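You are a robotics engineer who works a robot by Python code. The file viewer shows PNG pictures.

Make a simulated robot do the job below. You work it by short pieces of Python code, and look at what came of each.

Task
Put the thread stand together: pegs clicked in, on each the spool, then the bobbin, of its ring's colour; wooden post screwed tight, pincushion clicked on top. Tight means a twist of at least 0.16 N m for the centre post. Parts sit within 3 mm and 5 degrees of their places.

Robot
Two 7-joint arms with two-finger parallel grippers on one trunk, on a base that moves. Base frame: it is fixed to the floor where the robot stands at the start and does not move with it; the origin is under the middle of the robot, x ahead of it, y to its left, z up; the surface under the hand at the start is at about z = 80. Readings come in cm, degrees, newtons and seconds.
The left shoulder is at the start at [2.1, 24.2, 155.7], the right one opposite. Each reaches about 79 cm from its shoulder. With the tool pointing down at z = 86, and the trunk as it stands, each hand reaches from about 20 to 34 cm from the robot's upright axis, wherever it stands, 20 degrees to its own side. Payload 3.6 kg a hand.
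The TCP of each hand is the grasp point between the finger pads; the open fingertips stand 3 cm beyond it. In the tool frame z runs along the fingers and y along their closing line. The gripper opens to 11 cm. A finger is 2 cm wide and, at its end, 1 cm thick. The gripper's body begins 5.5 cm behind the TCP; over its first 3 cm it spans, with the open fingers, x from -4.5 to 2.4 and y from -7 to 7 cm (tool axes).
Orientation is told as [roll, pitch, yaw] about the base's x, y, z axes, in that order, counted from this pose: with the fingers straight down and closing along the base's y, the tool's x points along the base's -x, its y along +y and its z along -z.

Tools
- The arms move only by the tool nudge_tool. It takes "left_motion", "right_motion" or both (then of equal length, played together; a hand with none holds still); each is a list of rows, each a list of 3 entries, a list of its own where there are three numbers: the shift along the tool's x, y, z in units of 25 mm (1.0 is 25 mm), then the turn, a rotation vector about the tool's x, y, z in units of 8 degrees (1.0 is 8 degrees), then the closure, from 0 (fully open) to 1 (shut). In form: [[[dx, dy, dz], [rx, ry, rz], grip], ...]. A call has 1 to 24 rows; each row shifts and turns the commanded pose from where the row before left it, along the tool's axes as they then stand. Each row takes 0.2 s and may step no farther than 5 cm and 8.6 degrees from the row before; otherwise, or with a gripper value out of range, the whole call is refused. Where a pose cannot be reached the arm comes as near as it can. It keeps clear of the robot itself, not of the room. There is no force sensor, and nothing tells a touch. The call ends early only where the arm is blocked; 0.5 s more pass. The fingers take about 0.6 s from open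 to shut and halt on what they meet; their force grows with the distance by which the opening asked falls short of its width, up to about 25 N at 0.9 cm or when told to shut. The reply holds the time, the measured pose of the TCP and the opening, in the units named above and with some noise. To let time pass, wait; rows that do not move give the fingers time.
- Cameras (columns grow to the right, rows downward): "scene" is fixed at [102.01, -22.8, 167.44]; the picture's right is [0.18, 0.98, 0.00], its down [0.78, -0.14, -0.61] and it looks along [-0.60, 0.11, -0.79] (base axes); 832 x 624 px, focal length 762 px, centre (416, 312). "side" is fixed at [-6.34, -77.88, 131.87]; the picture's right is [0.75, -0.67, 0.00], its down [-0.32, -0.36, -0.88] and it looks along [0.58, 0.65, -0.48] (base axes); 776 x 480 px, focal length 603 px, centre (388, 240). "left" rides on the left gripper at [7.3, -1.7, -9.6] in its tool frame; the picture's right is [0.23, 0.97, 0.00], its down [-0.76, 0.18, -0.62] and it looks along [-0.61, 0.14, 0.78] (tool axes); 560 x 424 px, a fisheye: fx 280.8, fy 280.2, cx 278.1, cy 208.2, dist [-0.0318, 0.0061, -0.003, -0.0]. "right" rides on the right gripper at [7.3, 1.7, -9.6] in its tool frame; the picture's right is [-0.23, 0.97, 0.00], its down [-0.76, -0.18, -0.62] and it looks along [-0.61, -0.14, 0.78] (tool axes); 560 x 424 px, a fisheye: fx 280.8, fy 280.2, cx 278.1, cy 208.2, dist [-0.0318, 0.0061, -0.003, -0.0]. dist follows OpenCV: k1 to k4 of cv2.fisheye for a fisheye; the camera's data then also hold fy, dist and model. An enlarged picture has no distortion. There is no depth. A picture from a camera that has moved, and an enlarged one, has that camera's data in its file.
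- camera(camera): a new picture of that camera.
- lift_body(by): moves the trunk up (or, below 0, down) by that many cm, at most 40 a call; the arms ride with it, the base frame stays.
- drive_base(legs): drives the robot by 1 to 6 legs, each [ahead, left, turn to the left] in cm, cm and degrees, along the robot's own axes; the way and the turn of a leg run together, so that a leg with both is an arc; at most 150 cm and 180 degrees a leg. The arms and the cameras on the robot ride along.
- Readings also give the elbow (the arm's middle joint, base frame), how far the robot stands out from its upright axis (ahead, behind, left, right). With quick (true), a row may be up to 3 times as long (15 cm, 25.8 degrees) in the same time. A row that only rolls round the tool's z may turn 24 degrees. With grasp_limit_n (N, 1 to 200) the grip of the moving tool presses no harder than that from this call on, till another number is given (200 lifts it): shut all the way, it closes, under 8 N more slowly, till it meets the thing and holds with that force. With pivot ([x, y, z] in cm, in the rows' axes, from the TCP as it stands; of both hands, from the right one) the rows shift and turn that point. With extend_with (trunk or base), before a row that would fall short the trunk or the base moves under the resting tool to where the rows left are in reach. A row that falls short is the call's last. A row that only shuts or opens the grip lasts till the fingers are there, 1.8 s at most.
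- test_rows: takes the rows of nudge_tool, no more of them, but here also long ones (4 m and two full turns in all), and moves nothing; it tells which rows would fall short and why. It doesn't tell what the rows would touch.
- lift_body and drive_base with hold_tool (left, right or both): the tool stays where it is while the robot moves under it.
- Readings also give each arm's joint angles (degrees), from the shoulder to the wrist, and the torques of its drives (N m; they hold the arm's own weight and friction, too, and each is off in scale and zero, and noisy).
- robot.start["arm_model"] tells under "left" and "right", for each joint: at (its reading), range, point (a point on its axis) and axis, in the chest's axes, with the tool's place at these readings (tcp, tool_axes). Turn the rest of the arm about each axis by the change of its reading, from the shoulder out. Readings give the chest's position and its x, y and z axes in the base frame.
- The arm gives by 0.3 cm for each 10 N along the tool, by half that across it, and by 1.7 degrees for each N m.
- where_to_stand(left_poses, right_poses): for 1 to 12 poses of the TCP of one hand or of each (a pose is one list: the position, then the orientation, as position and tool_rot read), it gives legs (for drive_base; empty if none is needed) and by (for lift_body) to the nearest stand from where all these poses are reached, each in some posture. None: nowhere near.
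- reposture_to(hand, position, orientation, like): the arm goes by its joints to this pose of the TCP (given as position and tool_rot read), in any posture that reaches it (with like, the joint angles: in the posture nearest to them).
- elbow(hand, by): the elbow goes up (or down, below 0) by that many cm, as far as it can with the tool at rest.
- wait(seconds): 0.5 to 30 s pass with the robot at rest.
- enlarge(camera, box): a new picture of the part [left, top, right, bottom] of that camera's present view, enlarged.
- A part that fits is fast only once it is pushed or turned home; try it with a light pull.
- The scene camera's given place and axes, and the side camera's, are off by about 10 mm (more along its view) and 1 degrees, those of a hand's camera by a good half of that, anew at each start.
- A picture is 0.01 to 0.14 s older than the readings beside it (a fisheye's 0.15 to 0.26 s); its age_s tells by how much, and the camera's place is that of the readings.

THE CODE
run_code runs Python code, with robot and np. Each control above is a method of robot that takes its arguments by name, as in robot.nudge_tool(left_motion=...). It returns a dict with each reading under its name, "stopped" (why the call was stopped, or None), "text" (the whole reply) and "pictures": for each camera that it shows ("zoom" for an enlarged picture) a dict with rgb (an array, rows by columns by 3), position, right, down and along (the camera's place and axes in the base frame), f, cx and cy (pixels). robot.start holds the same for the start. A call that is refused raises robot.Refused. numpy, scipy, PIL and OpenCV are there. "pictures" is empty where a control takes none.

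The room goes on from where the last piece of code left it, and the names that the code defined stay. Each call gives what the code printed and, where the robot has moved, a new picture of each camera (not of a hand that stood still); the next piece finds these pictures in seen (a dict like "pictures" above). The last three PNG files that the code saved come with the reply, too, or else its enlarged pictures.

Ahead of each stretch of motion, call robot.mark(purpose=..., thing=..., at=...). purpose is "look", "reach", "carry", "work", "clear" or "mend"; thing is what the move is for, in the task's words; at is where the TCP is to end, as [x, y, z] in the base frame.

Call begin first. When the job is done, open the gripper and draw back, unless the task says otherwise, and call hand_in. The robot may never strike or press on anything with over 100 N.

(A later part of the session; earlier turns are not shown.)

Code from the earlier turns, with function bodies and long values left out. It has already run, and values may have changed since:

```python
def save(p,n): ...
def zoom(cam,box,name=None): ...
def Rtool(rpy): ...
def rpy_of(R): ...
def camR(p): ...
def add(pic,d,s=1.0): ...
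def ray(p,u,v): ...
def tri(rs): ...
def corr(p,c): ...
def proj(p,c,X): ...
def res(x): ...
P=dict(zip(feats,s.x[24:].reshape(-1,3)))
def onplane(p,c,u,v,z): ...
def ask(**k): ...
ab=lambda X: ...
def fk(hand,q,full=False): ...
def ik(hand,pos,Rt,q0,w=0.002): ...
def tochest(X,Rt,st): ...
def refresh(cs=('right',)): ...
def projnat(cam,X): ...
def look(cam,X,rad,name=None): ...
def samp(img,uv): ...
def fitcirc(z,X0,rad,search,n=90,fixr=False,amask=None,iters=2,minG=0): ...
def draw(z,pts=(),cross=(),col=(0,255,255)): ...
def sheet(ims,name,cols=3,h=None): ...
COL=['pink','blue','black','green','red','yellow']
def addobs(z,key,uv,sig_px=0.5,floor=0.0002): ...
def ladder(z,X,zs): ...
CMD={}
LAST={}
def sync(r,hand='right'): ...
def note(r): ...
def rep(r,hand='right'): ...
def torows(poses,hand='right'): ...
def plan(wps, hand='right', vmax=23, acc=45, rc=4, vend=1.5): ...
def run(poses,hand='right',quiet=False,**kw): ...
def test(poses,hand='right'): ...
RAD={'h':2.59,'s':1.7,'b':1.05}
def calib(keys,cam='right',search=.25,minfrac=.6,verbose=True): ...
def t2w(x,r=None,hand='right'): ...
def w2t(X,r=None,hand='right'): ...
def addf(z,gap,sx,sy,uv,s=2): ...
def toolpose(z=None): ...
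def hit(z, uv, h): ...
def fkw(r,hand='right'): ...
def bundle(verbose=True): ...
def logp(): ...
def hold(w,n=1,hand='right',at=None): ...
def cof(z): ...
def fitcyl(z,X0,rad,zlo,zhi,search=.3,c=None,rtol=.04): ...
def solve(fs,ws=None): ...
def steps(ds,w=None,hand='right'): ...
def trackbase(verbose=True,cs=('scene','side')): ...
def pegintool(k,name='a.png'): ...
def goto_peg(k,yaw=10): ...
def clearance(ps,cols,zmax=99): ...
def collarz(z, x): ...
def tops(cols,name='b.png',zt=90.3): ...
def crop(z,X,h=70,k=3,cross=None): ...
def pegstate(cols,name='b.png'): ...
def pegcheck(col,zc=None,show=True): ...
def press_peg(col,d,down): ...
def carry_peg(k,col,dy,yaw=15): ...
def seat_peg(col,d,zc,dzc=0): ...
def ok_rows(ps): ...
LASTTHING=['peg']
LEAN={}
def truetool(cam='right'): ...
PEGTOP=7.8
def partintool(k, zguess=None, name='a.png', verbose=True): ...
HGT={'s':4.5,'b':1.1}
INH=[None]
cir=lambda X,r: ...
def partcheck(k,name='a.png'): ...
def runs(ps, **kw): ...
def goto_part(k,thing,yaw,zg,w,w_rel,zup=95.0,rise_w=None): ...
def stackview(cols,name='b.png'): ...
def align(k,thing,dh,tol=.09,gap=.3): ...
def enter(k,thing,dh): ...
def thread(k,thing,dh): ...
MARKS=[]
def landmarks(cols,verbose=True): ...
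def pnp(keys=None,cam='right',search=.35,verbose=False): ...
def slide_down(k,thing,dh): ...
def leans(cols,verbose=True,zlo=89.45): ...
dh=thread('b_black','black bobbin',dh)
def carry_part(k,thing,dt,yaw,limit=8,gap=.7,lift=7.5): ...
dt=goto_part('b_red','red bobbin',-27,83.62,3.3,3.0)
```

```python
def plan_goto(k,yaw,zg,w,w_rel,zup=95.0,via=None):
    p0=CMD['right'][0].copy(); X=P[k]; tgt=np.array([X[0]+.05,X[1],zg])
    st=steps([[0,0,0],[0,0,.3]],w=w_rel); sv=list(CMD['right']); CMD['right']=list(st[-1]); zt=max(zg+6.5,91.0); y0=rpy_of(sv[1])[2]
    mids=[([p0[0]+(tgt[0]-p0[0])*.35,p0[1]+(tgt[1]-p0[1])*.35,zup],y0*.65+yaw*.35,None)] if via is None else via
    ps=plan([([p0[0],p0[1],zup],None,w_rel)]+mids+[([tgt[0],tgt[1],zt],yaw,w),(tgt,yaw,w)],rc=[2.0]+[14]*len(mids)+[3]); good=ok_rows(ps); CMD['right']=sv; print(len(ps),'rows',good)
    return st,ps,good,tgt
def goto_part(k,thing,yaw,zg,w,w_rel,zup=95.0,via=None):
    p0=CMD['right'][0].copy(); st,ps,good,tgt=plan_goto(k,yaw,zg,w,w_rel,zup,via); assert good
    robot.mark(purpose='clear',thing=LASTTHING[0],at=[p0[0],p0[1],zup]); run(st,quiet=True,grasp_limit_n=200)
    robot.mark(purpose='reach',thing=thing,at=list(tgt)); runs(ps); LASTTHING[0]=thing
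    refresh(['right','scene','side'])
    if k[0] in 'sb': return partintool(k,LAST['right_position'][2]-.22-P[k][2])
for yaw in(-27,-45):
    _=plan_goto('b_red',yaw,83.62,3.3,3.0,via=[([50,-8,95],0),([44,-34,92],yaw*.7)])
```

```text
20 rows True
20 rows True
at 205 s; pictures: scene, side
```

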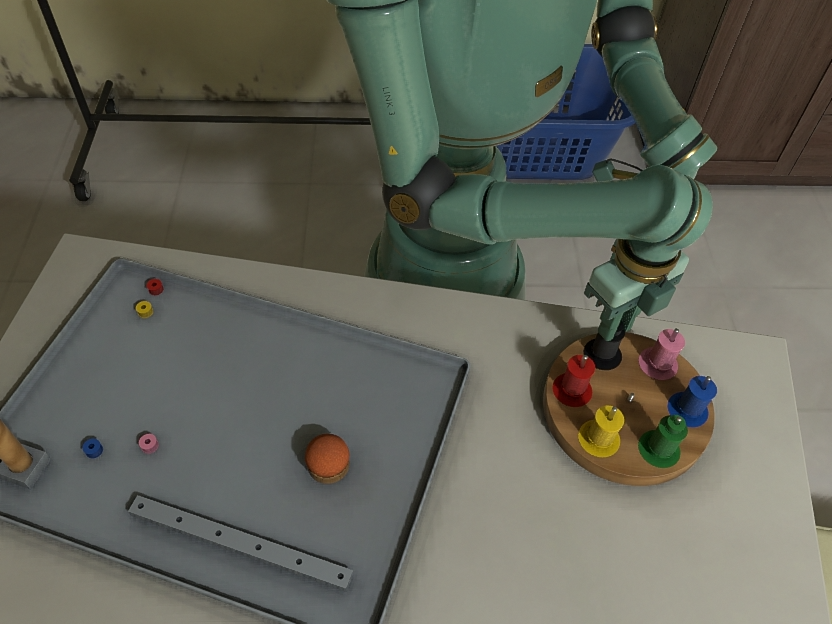

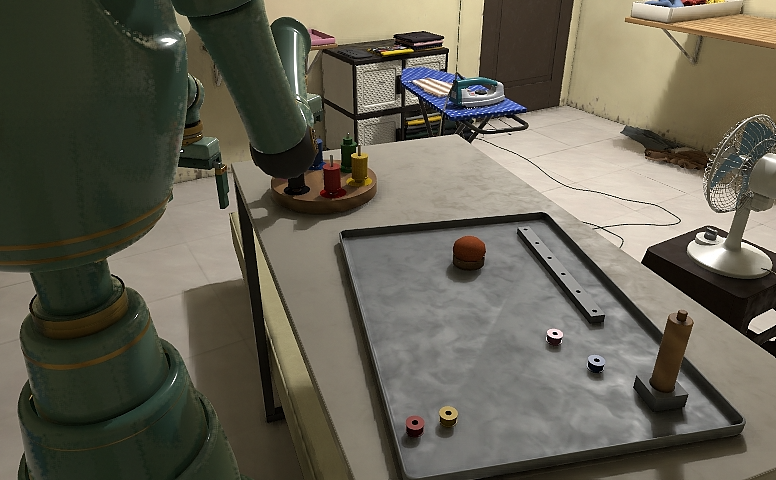

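```python
dt=goto_part('b_red','red bobbin',-30,83.62,3.3,3.0,via=[([50,-8,95],0),([44,-34,92],-21)]); trackbase(); stackview(['black','green']); leans(['red','yellow','blue','pink'])
```

```text
20 rows True
t 210.4 pos [ 27.58 -43.79  83.37] rot [-0.2, 0.2, -29.8] gap 3.35 | meas-cmd [-0.3  -0.02 -0.25] | q [-4.7, -3.1, 111.3, 100.9, 144.5, 125.7, 90.5] elb [20.55, -15.8, 99.36] chest 130.72 stopped None
b_red in tool [0.143 0.083 1.704] (at assumed depth [0.079 0.067 1.813] ) frac 0.6
base shift [ 0.13  -0.077  1.083] n 11 maxres 0.014
red [0.015 0.049] updated [48, 15]
yellow [ 0.221 -0.   ] updated [42, 34]
blue [0.09  0.062] kept [5, 23]
pink [0.055 0.142] updated [36, 28]
at 210 s; pictures: scene, right, side, a.png, b.png
```

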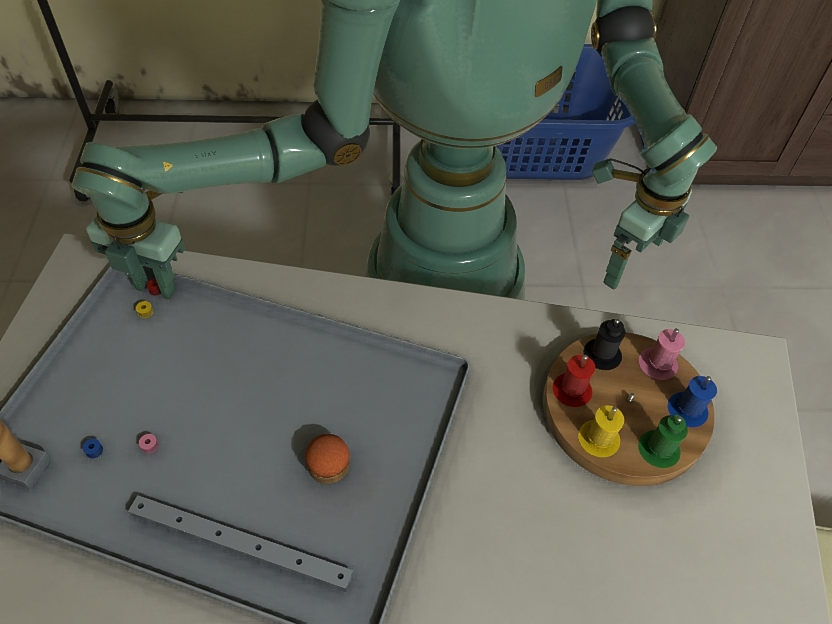

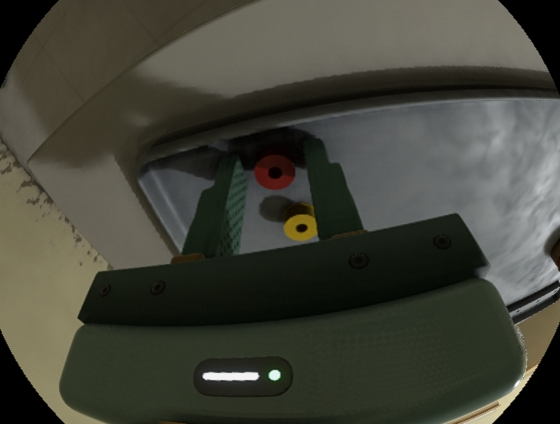

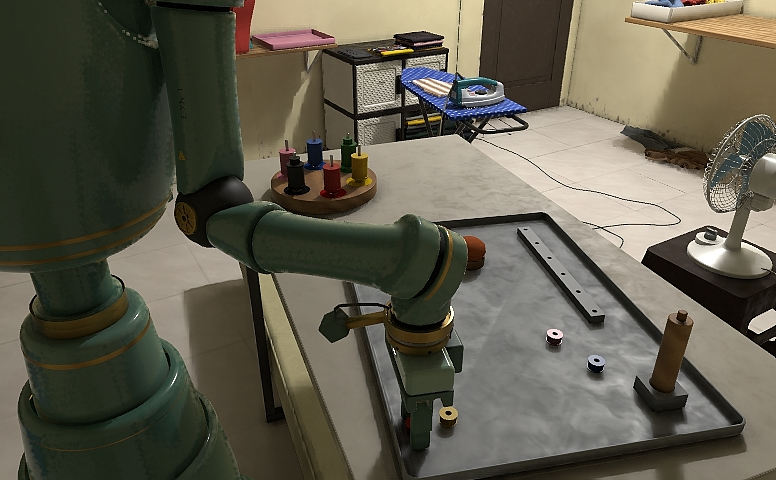

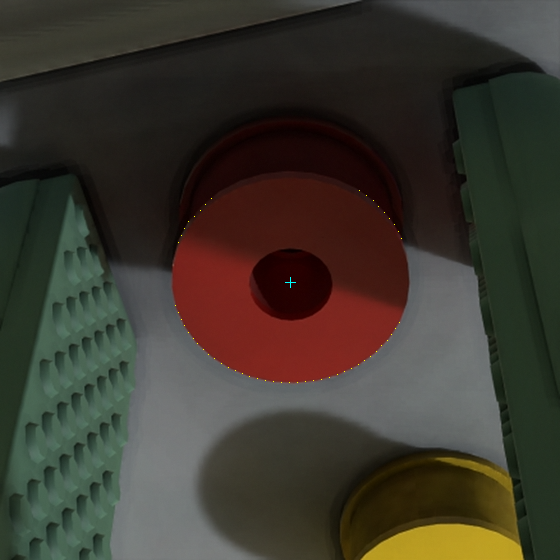

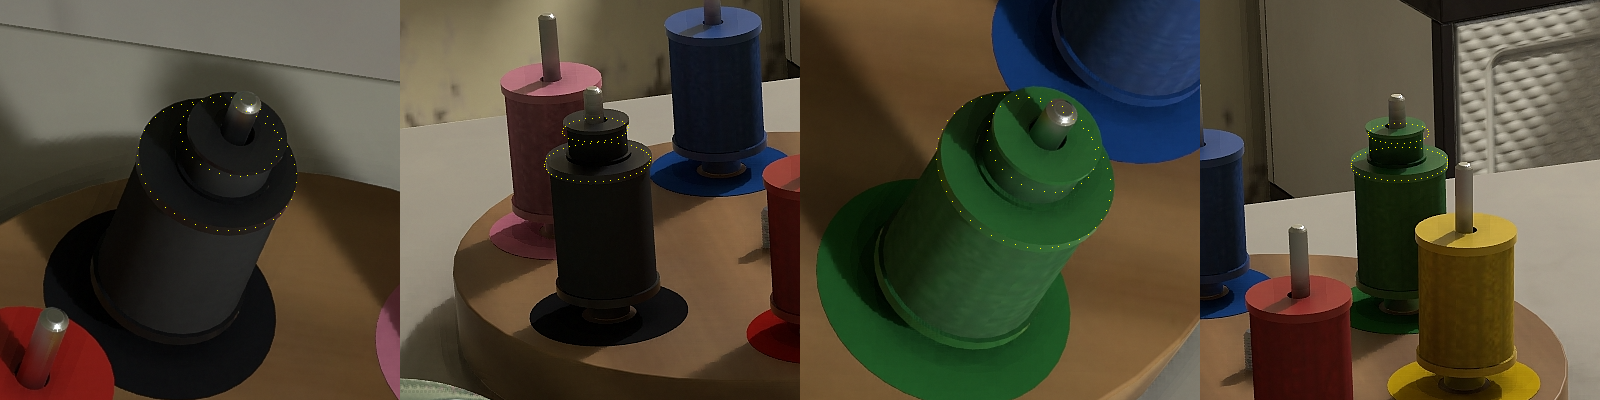

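```python
def carry_part(k,thing,dt,yaw,limit=8,gap=.7,lift=7.5,via=None):
    col=k[2:]; rad=RAD[k[0]]; R=CMD['right'][1]; dd=R@[0,dt[1]*.75,0]*[1,1,0]
    assert abs(dt[1])<.5 and abs(dt[0])<.55
    if abs(dt[0])>.25: dd=dd+R@[dt[0]*.7,0,0]*[1,1,0]
    if dt[2]<2.0: dd[2]=2.02-dt[2]
    if dt[2]>2.3: dd[2]=2.15-dt[2]
    robot.mark(purpose='reach',thing=thing,at=list(CMD['right'][0]+dd))
    ps=steps([dd],w=2*rad+.7); r=run(ps+hold(0,1,at=ps[-1]),grasp_limit_n=limit); assert 2*rad-.45<r['right_finger_gap']<2*rad+.1
    pre=dt-dd@R; pre[1]=0; refresh(); dt=partintool(k,pre[2],name=None)
    if np.linalg.norm(dt-pre)>.25: dt=pre
    INH[0]=dt
    p0=CMD['right'][0].copy(); top=P['h_'+col]+[*LEAN[col],PEGTOP]
    tgt=top+[0,0,gap+HGT[k[0]]]-Rtool([0,0,yaw])@dt+[.03,.03,.33]; zup=tgt[2]+1.5; y0=rpy_of(R)[2]
    mid=p0+(tgt-p0)*.55; mid[2]=zup; mids=[(mid,y0+(yaw-y0)*.55)] if via is None else via
    ps=plan([([p0[0],p0[1],p0[2]+lift],)]+mids+[([tgt[0],tgt[1],zup],yaw),(tgt,yaw)],rc=[3.5]+[14]*len(mids)+[1.2]); print(len(ps),'rows'); assert ok_rows(ps)
    robot.mark(purpose='carry',thing=thing,at=list(tgt)); runs(ps); return partcheck(k)
dh=carry_part('b_red','red bobbin',dt,15,via=[([45,-31,94],-15),([53,-8,96.2],5)]); dh=thread('b_red','red bobbin',dh)
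```

```text
t 211.8 pos [ 27.74 -43.77  83.74] rot [-0.2, 0.2, -29.9] gap 2.01 | meas-cmd [-0.171 -0.054 -0.196] | q [-5.0, -3.0, 110.9, 101.5, 144.0, 126.8, 90.4] elb [20.66, -15.48, 99.93] chest 130.72 stopped None
b_red in tool [0.237 0.033 1.955] (at assumed depth [0.2   0.023 2.02 ] ) frac 0.62
18 rows
t 216.1 pos [56.46  9.35 94.39] rot [-0.1, -0.1, 14.8] gap 2.01 | meas-cmd [-0.022 -0.121 -0.04 ] | q [21.8, 16.7, -13.7, 103.6, 132.9, 158.4, 149.5] elb [39.11, -11.52, 103.06] chest 130.72 stopped None
rings 9 tool [56.417  9.445 94.147] -reading [-0.043  0.095 -0.243] in hand [ 0.053 -0.005  2.198] 
  bottom - peg top [0.168 0.007 0.503]
t 217.2 pos [56.16  9.41 94.19] rot [-0.1, -0.1, 14.8] gap 2.01 | meas-cmd [-0.23  -0.057 -0.037] | q [21.5, 16.2, -13.4, 103.4, 132.7, 157.8, 149.5] elb [39.01, -11.96, 102.75] chest 130.72 stopped None
rings 9 tool [56.418  9.473 93.886] -reading [ 0.258  0.063 -0.304] in hand [ 0.054 -0.005  2.197] 
  bottom - peg top [0.168 0.033 0.243]
t 218.3 pos [56.17  9.29 94.09] rot [-0.1, -0.1, 14.8] gap 2.01 | meas-cmd [-0.128 -0.159 -0.137] | q [21.2, 16.1, -13.4, 103.6, 132.6, 157.8, 149.5] elb [39.12, -11.66, 102.79] chest 130.72 stopped None
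rings 9 tool [56.256  9.432 93.811] -reading [ 0.086  0.142 -0.279] in hand [ 0.055 -0.004  2.194] 
  bottom - peg top [ 0.004 -0.008  0.172]
t 219.6 pos [56.12  9.51 93.31] rot [-0.1, -0.1, 14.8] gap 2.03 | meas-cmd [-0.174  0.054 -0.197] | q [20.4, 14.5, -12.2, 102.8, 132.2, 155.7, 149.6] elb [38.0, -11.37, 102.39] chest 130.72 stopped None
rings 9 tool [56.225  9.507 93.098] -reading [ 0.105 -0.003 -0.212] in hand [ 0.054 -0.004  2.195] 
  bottom - peg top [-0.028  0.067 -0.543]
at 220 s; pictures: scene, right, side, a.png
```

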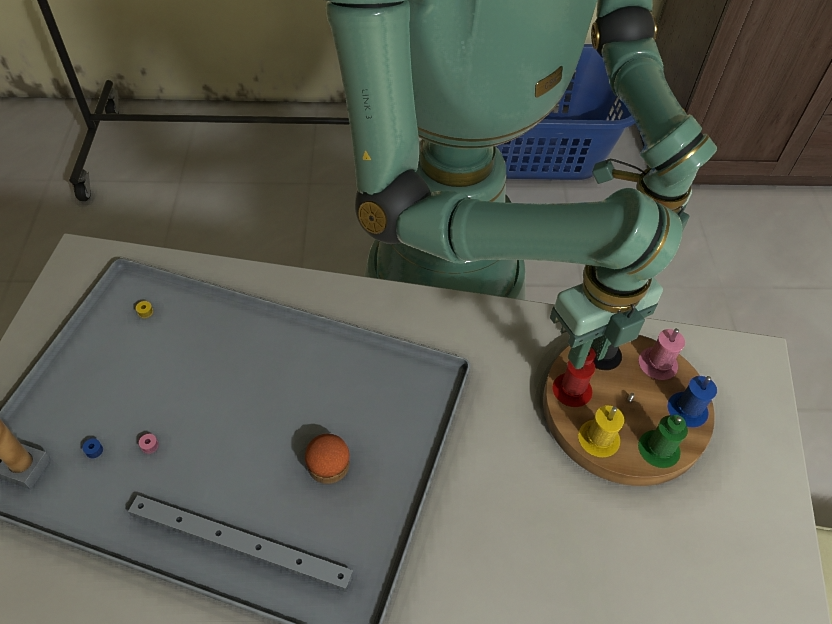

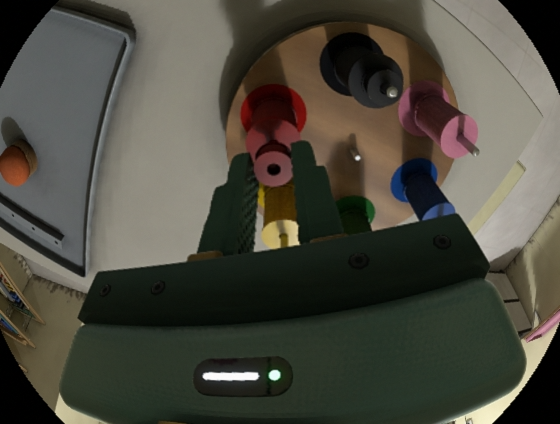

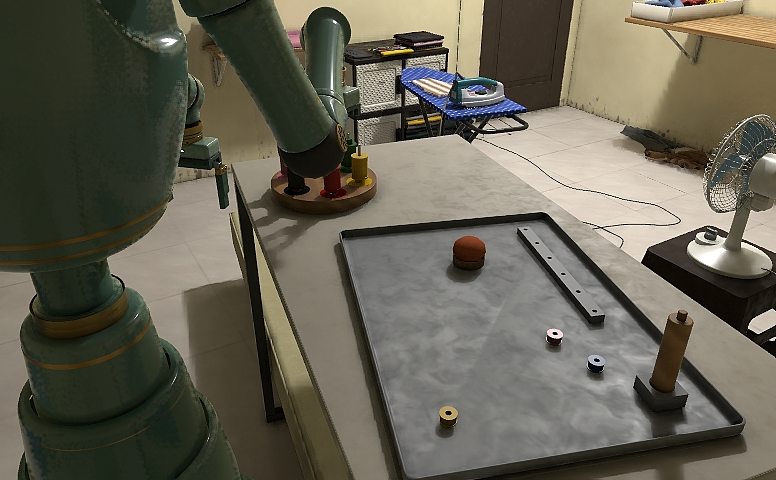

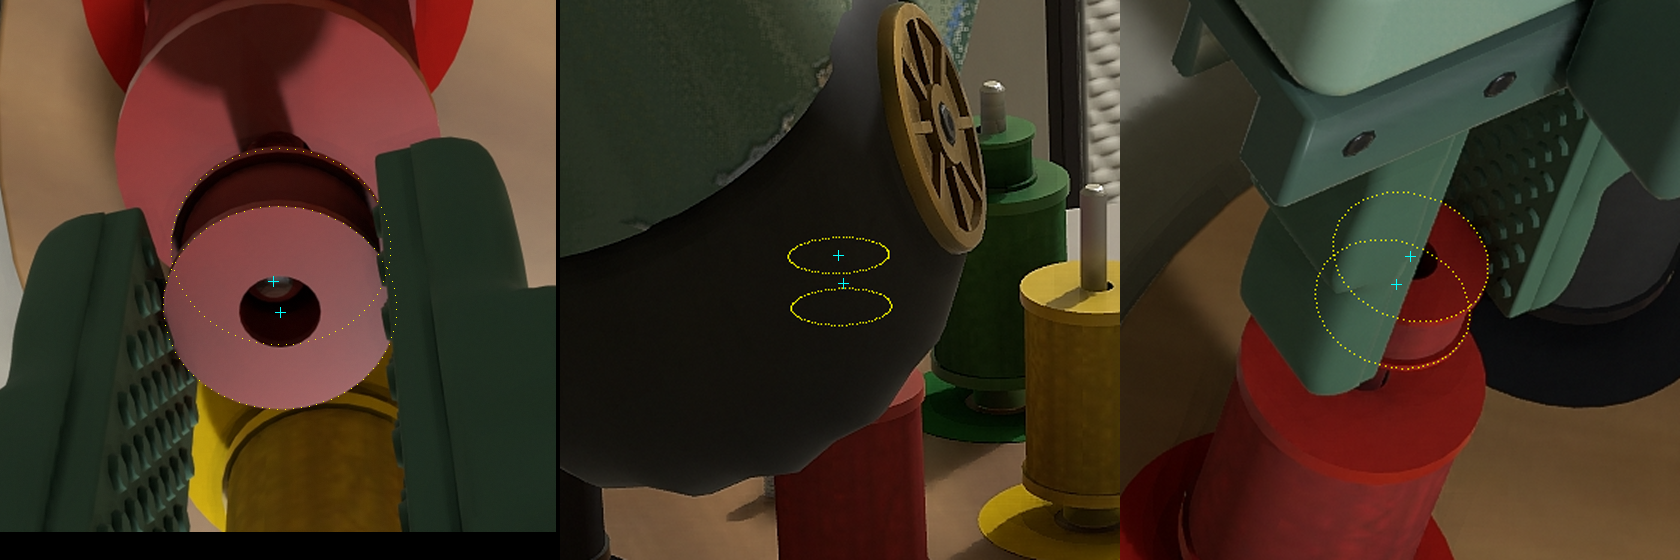

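```python
slide_down('b_red','red bobbin',dh)
dt=goto_part('b_yellow','yellow bobbin',-25,83.75,3.3,3.0,via=[([53,-8,95],3),([45,-33,92],-15)]); trackbase(); stackview(['red']); leans(['yellow','blue','pink'])
dh=carry_part('b_yellow','yellow bobbin',dt,10,via=[([49,-23,95.8],-10)]); dh=thread('b_yellow','yellow bobbin',dh)
```

```text
t 220.7 pos [56.03  9.34 91.68] rot [-0.1, -0.1, 14.7] gap 2.03 | meas-cmd [-0.272 -0.046 -0.099] | q [18.5, 11.2, -9.2, 101.0, 131.9, 150.5, 149.7] elb [36.65, -10.29, 101.56] chest 130.72 stopped None
18 rows True
t 226.2 pos [ 31.71 -45.65  83.69] rot [0.0, 0.1, -25.1] gap 3.35 | meas-cmd [-0.011 -0.428 -0.06 ] | q [-5.2, 2.5, 106.6, 96.0, 143.4, 125.7, 90.4] elb [22.7, -18.52, 100.15] chest 130.73 stopped None
b_yellow in tool [0.496 0.412 1.916] (at assumed depth [0.379 0.387 2.13 ] ) frac 0.71
base shift [ 0.131 -0.078  1.079] n 10 maxres 0.014
yellow [0.209 0.011] updated [46, 34]
blue [0.09  0.062] kept [6, 23]
pink [0.052 0.138] updated [40, 28]
t 227.6 pos [ 31.57 -45.04  83.81] rot [0.0, 0.1, -25.2] gap 1.98 | meas-cmd [ 0.034 -0.245 -0.044] | q [-5.1, 1.4, 106.5, 97.7, 143.1, 126.5, 90.1] elb [22.35, -17.76, 99.78] chest 130.73 stopped None
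b_yellow in tool [0.148 0.043 1.991] (at assumed depth [0.132 0.038 2.02 ] ) frac 0.61
19 rows
t 232.1 pos [63.72 10.47 94.41] rot [-0.1, 0.2, 10.2] gap 1.98 | meas-cmd [-0.217  0.054 -0.064] | q [31.8, 9.4, -3.6, 84.9, 130.4, 148.1, 147.2] elb [41.36, -5.95, 104.64] chest 130.75 stopped None
rings 8 tool [63.872 10.567 94.047] -reading [ 0.152  0.097 -0.363] in hand [-0.068 -0.011  2.294] 
  bottom - peg top [0.189 0.162 0.301]
t 233.2 pos [63.65 10.35 94.37] rot [-0.1, 0.1, 10.2] gap 1.98 | meas-cmd [-0.159  0.043 -0.103] | q [31.4, 9.6, -3.6, 85.5, 130.4, 148.6, 147.0] elb [41.62, -6.11, 104.66] chest 130.75 stopped None
rings 8 tool [63.758 10.397 94.059] -reading [ 0.108  0.047 -0.311] in hand [-0.07  -0.011  2.298] 
  bottom - peg top [ 0.074 -0.012  0.309]
t 234.5 pos [63.59 10.3  93.44] rot [-0.1, 0.2, 10.2] gap 2.03 | meas-cmd [-0.159 -0.016 -0.121] | q [30.8, 8.3, -2.2, 84.6, 130.4, 146.1, 147.6] elb [40.95, -5.81, 104.85] chest 130.75 stopped None
rings 8 tool [63.701 10.413 93.233] -reading [ 0.111  0.113 -0.207] in hand [-0.069 -0.011  2.296] 
  bottom - peg top [ 0.018  0.003 -0.515]
at 235 s; pictures: scene, right, side, b.png, a.png
```

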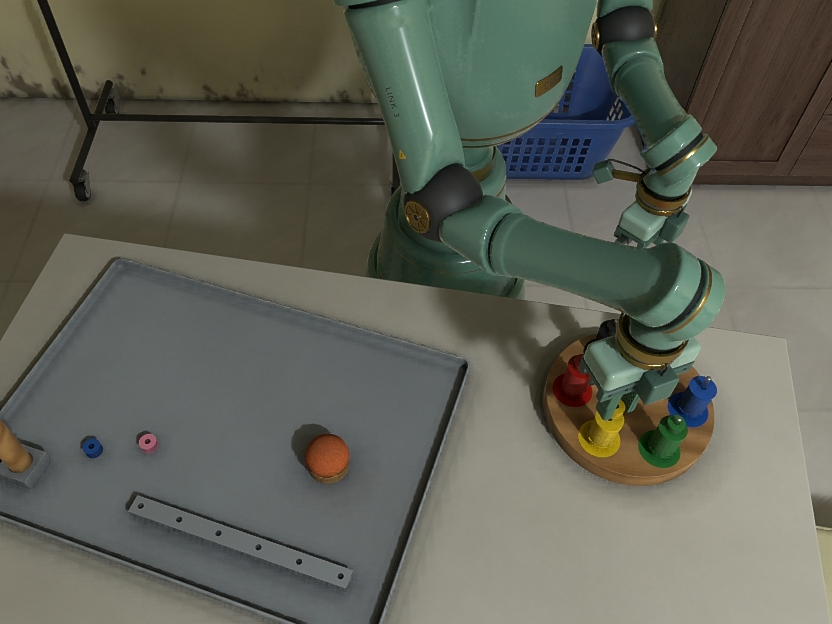

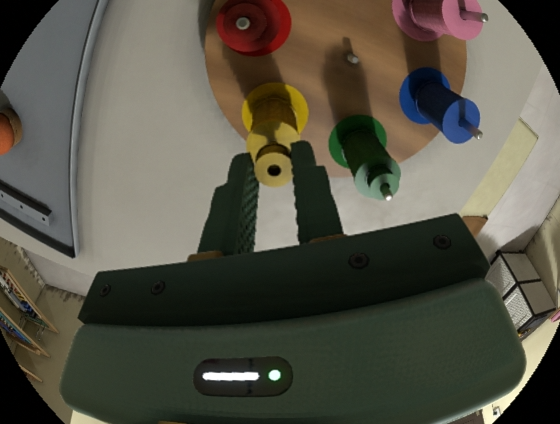

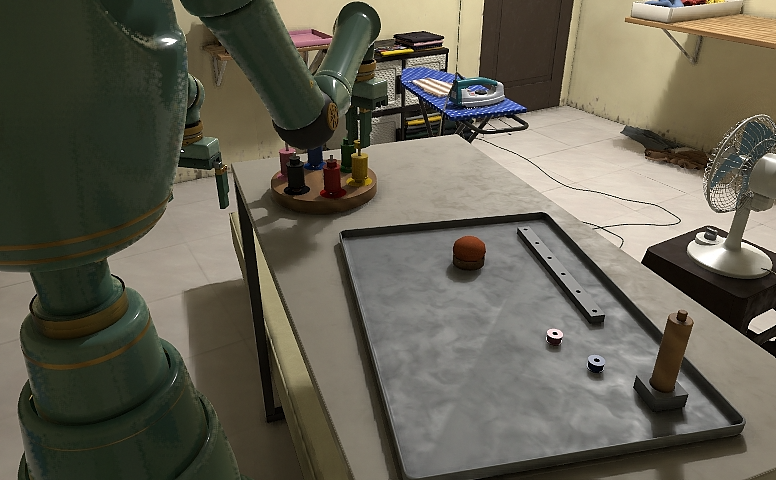

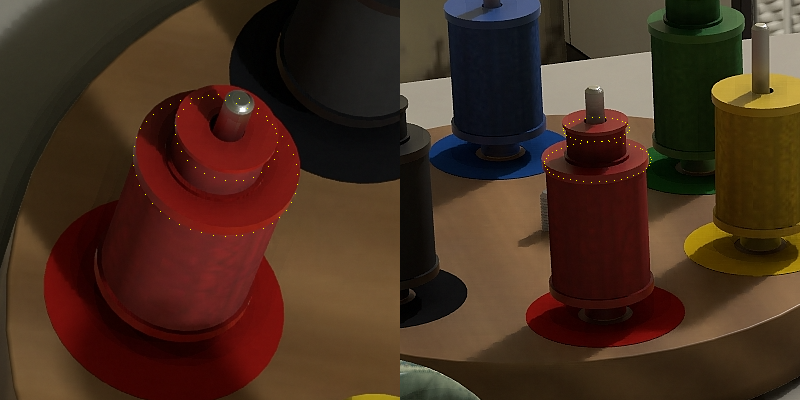

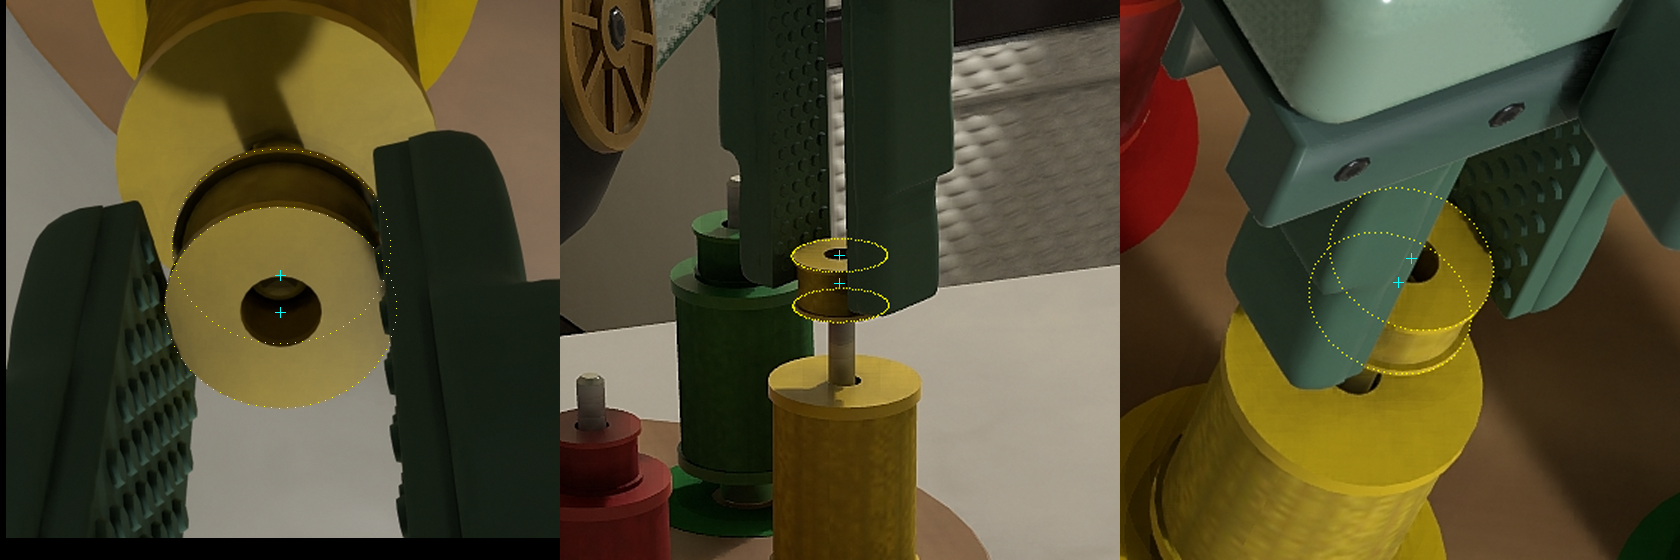

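```python
slide_down('b_yellow','yellow bobbin',dh+[.08,0,0])
dt=goto_part('b_pink','pink bobbin',-20,83.7,3.7,3.0); trackbase(); stackview(['yellow']); leans(['yellow','blue','pink'])
dh=carry_part('b_pink','pink bobbin',dt,20,gap=.85); dh=thread('b_pink','pink bobbin',dh)
```

```text
t 235.5 pos [63.36 10.2  91.71] rot [-0.1, 0.1, 10.2] gap 2.03 | meas-cmd [-0.205 -0.108 -0.096] | q [29.6, 5.7, 0.7, 82.9, 130.7, 140.6, 148.8] elb [39.45, -4.87, 103.99] chest 130.76 stopped None
17 rows True
t 240.7 pos [ 52.71 -44.58  83.61] rot [0.0, -0.2, -19.8] gap 3.71 | meas-cmd [-0.308  0.012 -0.09 ] | q [4.2, 21.7, 82.3, 73.8, 142.7, 117.4, 112.5] elb [33.34, -22.91, 102.63] chest 130.76 stopped None
b_pink in tool [0.003 0.015 2.125] (at assumed depth [0.045 0.026 2.051] ) frac 0.76
base shift [ 0.13  -0.079  1.062] n 7 maxres 0.011
yellow [0.209 0.011] kept [4, 24]
blue [0.09  0.062] kept [0, 23]
pink [0.052 0.138] kept [1, 28]
t 242.3 pos [ 52.75 -44.59  83.6 ] rot [-0.1, -0.1, -19.8] gap 2.03 | meas-cmd [-0.272 -0.009 -0.1  ] | q [4.4, 21.9, 82.3, 73.6, 142.5, 117.3, 112.5] elb [33.56, -23.15, 102.88] chest 130.76 stopped None
b_pink in tool [0.199 0.046 1.817] (at assumed depth [0.021 0.001 2.125] ) frac 0.64
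19 rows
t 246.8 pos [54.36 22.26 94.82] rot [-0.1, 0.2, 19.8] gap 2.0 | meas-cmd [-0.138  0.027  0.062] | q [33.8, 1.1, -21.6, 85.6, 130.9, 149.8, 156.6] elb [39.4, -1.03, 105.13] chest 130.79 stopped None
rings 6 tool [54.401 22.124 94.596] -reading [ 0.041 -0.136 -0.224] in hand [ 0.001 -0.003  2.09 ] 
  bottom - peg top [-0.061 -0.082  1.053]
t 247.9 pos [54.44 22.09 94.02] rot [-0.1, 0.1, 19.8] gap 2.0 | meas-cmd [-0.092 -0.188  0.014] | q [32.6, -1.7, -18.1, 84.2, 128.1, 147.3, 155.0] elb [38.02, -0.09, 105.03] chest 130.78 stopped None
rings 6 tool [54.623 22.203 93.681] -reading [ 0.183  0.113 -0.339] in hand [ 0.001 -0.002  2.089] 
  bottom - peg top [ 0.164 -0.012  0.139]
t 249.0 pos [54.4  22.33 93.81] rot [-0.1, 0.1, 19.8] gap 2.0 | meas-cmd [-0.042  0.045 -0.196] | q [32.4, -2.0, -18.0, 84.1, 128.1, 146.8, 155.2] elb [37.96, -0.18, 104.64] chest 130.78 stopped None
rings 6 tool [54.518 22.263 93.56 ] -reading [ 0.118 -0.067 -0.25 ] in hand [-0.003 -0.003  2.097] 
  bottom - peg top [0.059 0.054 0.009]
t 250.3 pos [54.11 22.29 93.43] rot [-0.1, 0.1, 20.0] gap 2.03 | meas-cmd [-0.285  0.049 -0.083] | q [31.8, -2.6, -17.5, 83.9, 127.9, 145.7, 155.5] elb [37.19, 0.02, 104.52] chest 130.78 stopped None
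rings 6 tool [54.316 22.296 93.149] -reading [ 0.206  0.006 -0.281] in hand [-0.001 -0.004  2.093] 
  bottom - peg top [-0.145  0.086 -0.397]
at 250 s; pictures: scene, right, side, b.png, a.png
```

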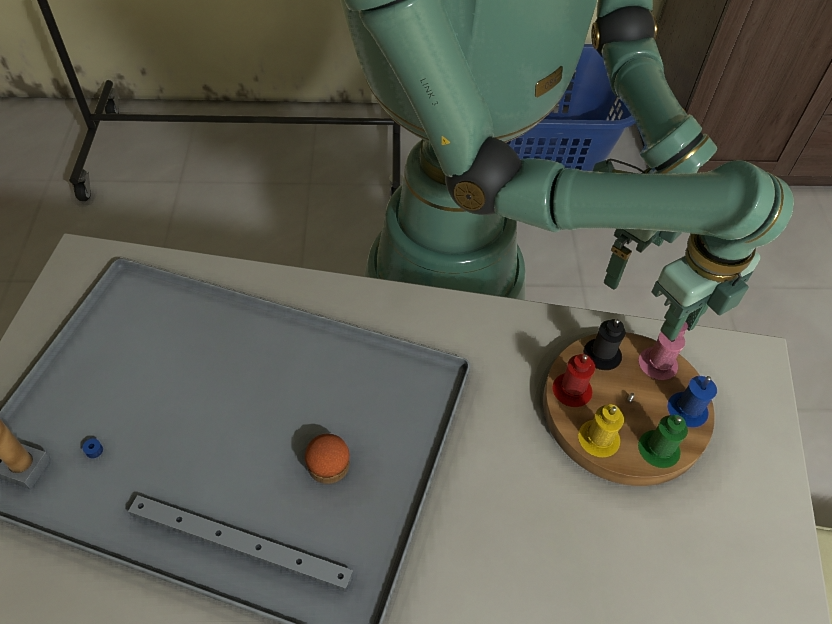

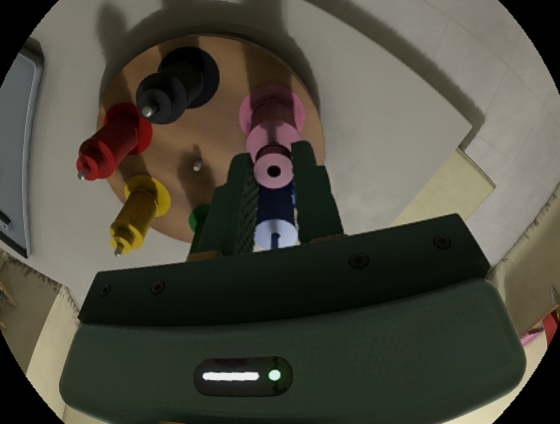

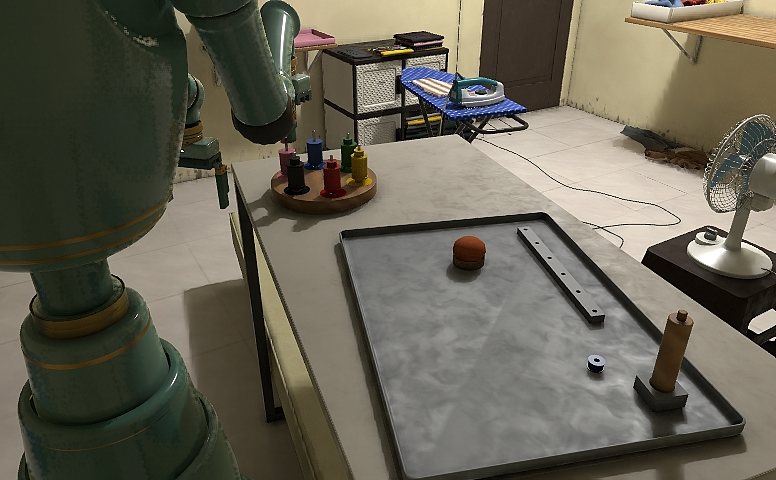

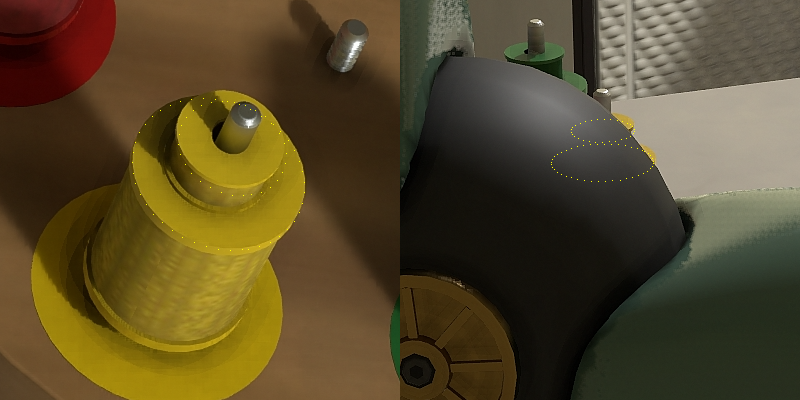

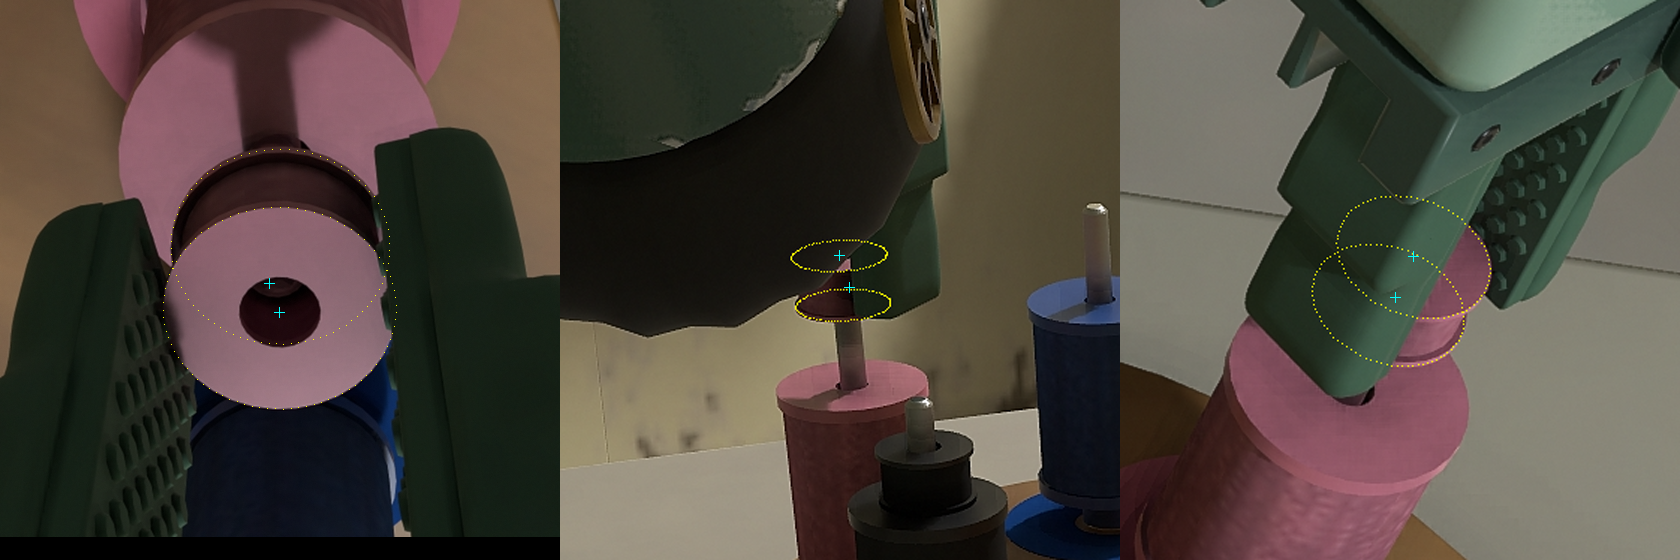

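```python
slide_down('b_pink','pink bobbin',dh+[0,.04,0])
for yaw in (-72,-66):
    st,ps,good,tgt=plan_goto('b_blue',yaw,83.7,3.7,3.0,via=[([54,-5,95],-15),([52.6,-44,93],yaw)])
    if good: break
print(yaw)
dt=goto_part('b_blue','blue bobbin',yaw,83.7,3.7,3.0,via=[([54,-5,95],-15),([52.6,-44,93],yaw)]); trackbase(); stackview(['pink','yellow']); leans(COL)
```

```text
t 251.3 pos [54.24 22.06 91.55] rot [-0.1, 0.0, 20.0] gap 2.06 | meas-cmd [-0.211 -0.023 -0.091] | q [29.5, -6.5, -12.3, 81.8, 125.9, 139.5, 155.0] elb [35.54, 1.08, 104.04] chest 130.81 stopped None
21 rows True
-72
21 rows True
t 257.2 pos [ 52.22 -51.3   83.64] rot [-0.2, -0.1, -72.0] gap 3.67 | meas-cmd [-0.194 -0.009 -0.06 ] | q [12.4, 33.8, 99.7, 55.4, 132.0, 106.2, 155.4] elb [38.82, -26.16, 106.91] chest 130.8 stopped None
b_blue in tool [ 0.177 -0.048  1.857] (at assumed depth [ 0.048 -0.083  2.081] ) frac 0.61
base shift [ 0.13  -0.078  1.081] n 10 maxres 0.013
pink [-0.049  0.107] updated [38, 20]
blue [0.09  0.062] kept [5, 23]
black [0.081 0.088] updated [13, 14]
green [0.09  0.071] kept [1, 15]
red [0.    0.047] updated [44, 14]
yellow [0.209 0.011] kept [1, 22]
at 257 s; pictures: scene, right, side, a.png, b.png
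```

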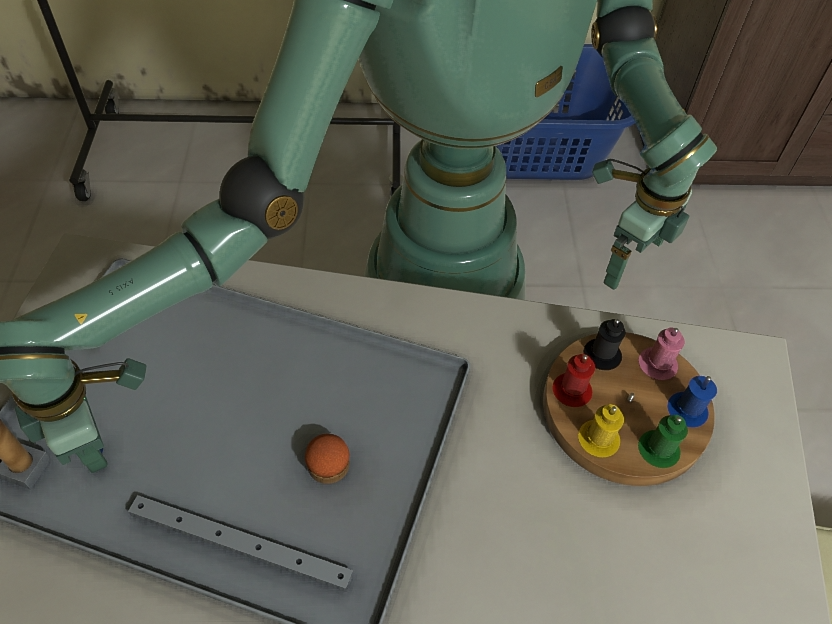

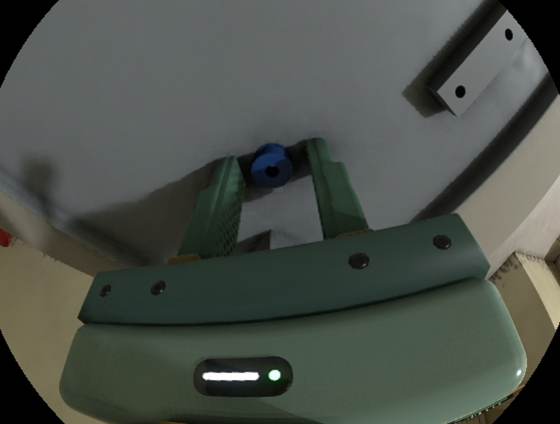

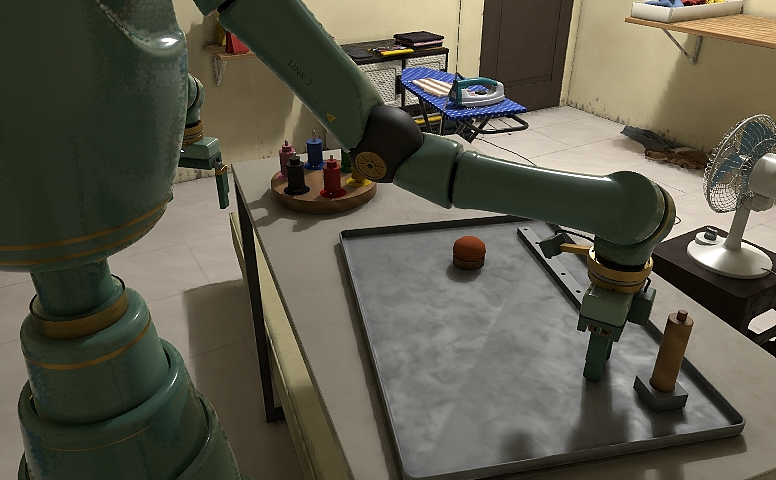

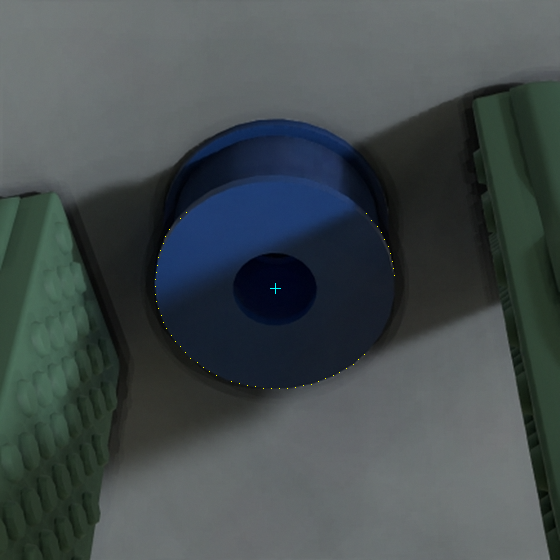

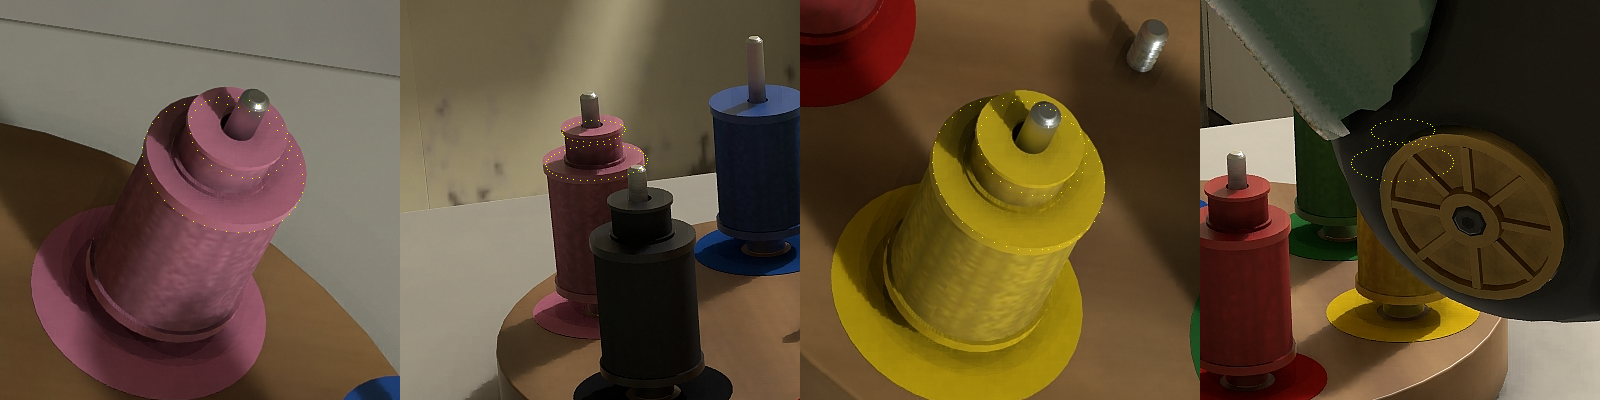

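```python
dt[2]=max(dt[2],1.95)
dh=carry_part('b_blue','blue bobbin',dt,20,gap=.8,lift=8.5); dh=thread('b_blue','blue bobbin',dh)
```

```text
t 259.3 pos [ 52.18 -51.22  83.59] rot [0.1, 0.0, -72.0] gap 2.07 | meas-cmd [-0.2    0.083 -0.18 ] | q [12.4, 33.5, 99.9, 56.1, 132.1, 106.5, 155.0] elb [38.51, -25.98, 106.56] chest 130.8 stopped None
b_blue in tool [0.202 0.044 1.687] (at assumed depth [ 0.008 -0.006  2.02 ] ) frac 0.57
21 rows
t 264.2 pos [61.73 23.37 94.36] rot [0.2, -0.1, 20.1] gap 2.07 | meas-cmd [-0.307  0.104 -0.239] | q [43.5, -6.1, -5.6, 64.5, 130.4, 132.3, 154.2] elb [40.69, 3.69, 108.75] chest 130.87 stopped None
rings 6 tool [61.927 23.447 94.182] -reading [ 0.197  0.077 -0.178] in hand [-0.014 -0.002  1.983] 
  bottom - peg top [0.106 0.285 0.751]
t 265.3 pos [61.64 22.95 94.06] rot [0.2, -0.1, 20.1] gap 2.07 | meas-cmd [-0.318 -0.105 -0.088] | q [42.7, -6.1, -5.4, 65.1, 130.3, 132.0, 154.1] elb [40.44, 3.7, 108.61] chest 130.87 stopped None
rings 6 tool [61.801 23.156 93.742] -reading [ 0.161  0.206 -0.318] in hand [-0.015 -0.002  1.983] 
  bottom - peg top [-0.018 -0.01   0.31 ]
t 266.6 pos [61.49 22.98 93.14] rot [0.0, -0.1, 20.0] gap 2.05 | meas-cmd [-0.483 -0.084 -0.094] | q [42.0, -6.6, -4.4, 64.5, 130.6, 129.8, 154.9] elb [40.07, 3.77, 108.16] chest 130.87 stopped None
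rings 5 tool [61.695 23.053 92.919] -reading [ 0.205  0.073 -0.221] in hand [-0.016 -0.002  1.986] 
  bottom - peg top [-0.126 -0.109 -0.515]
at 267 s; pictures: scene, right, side, a.png
```

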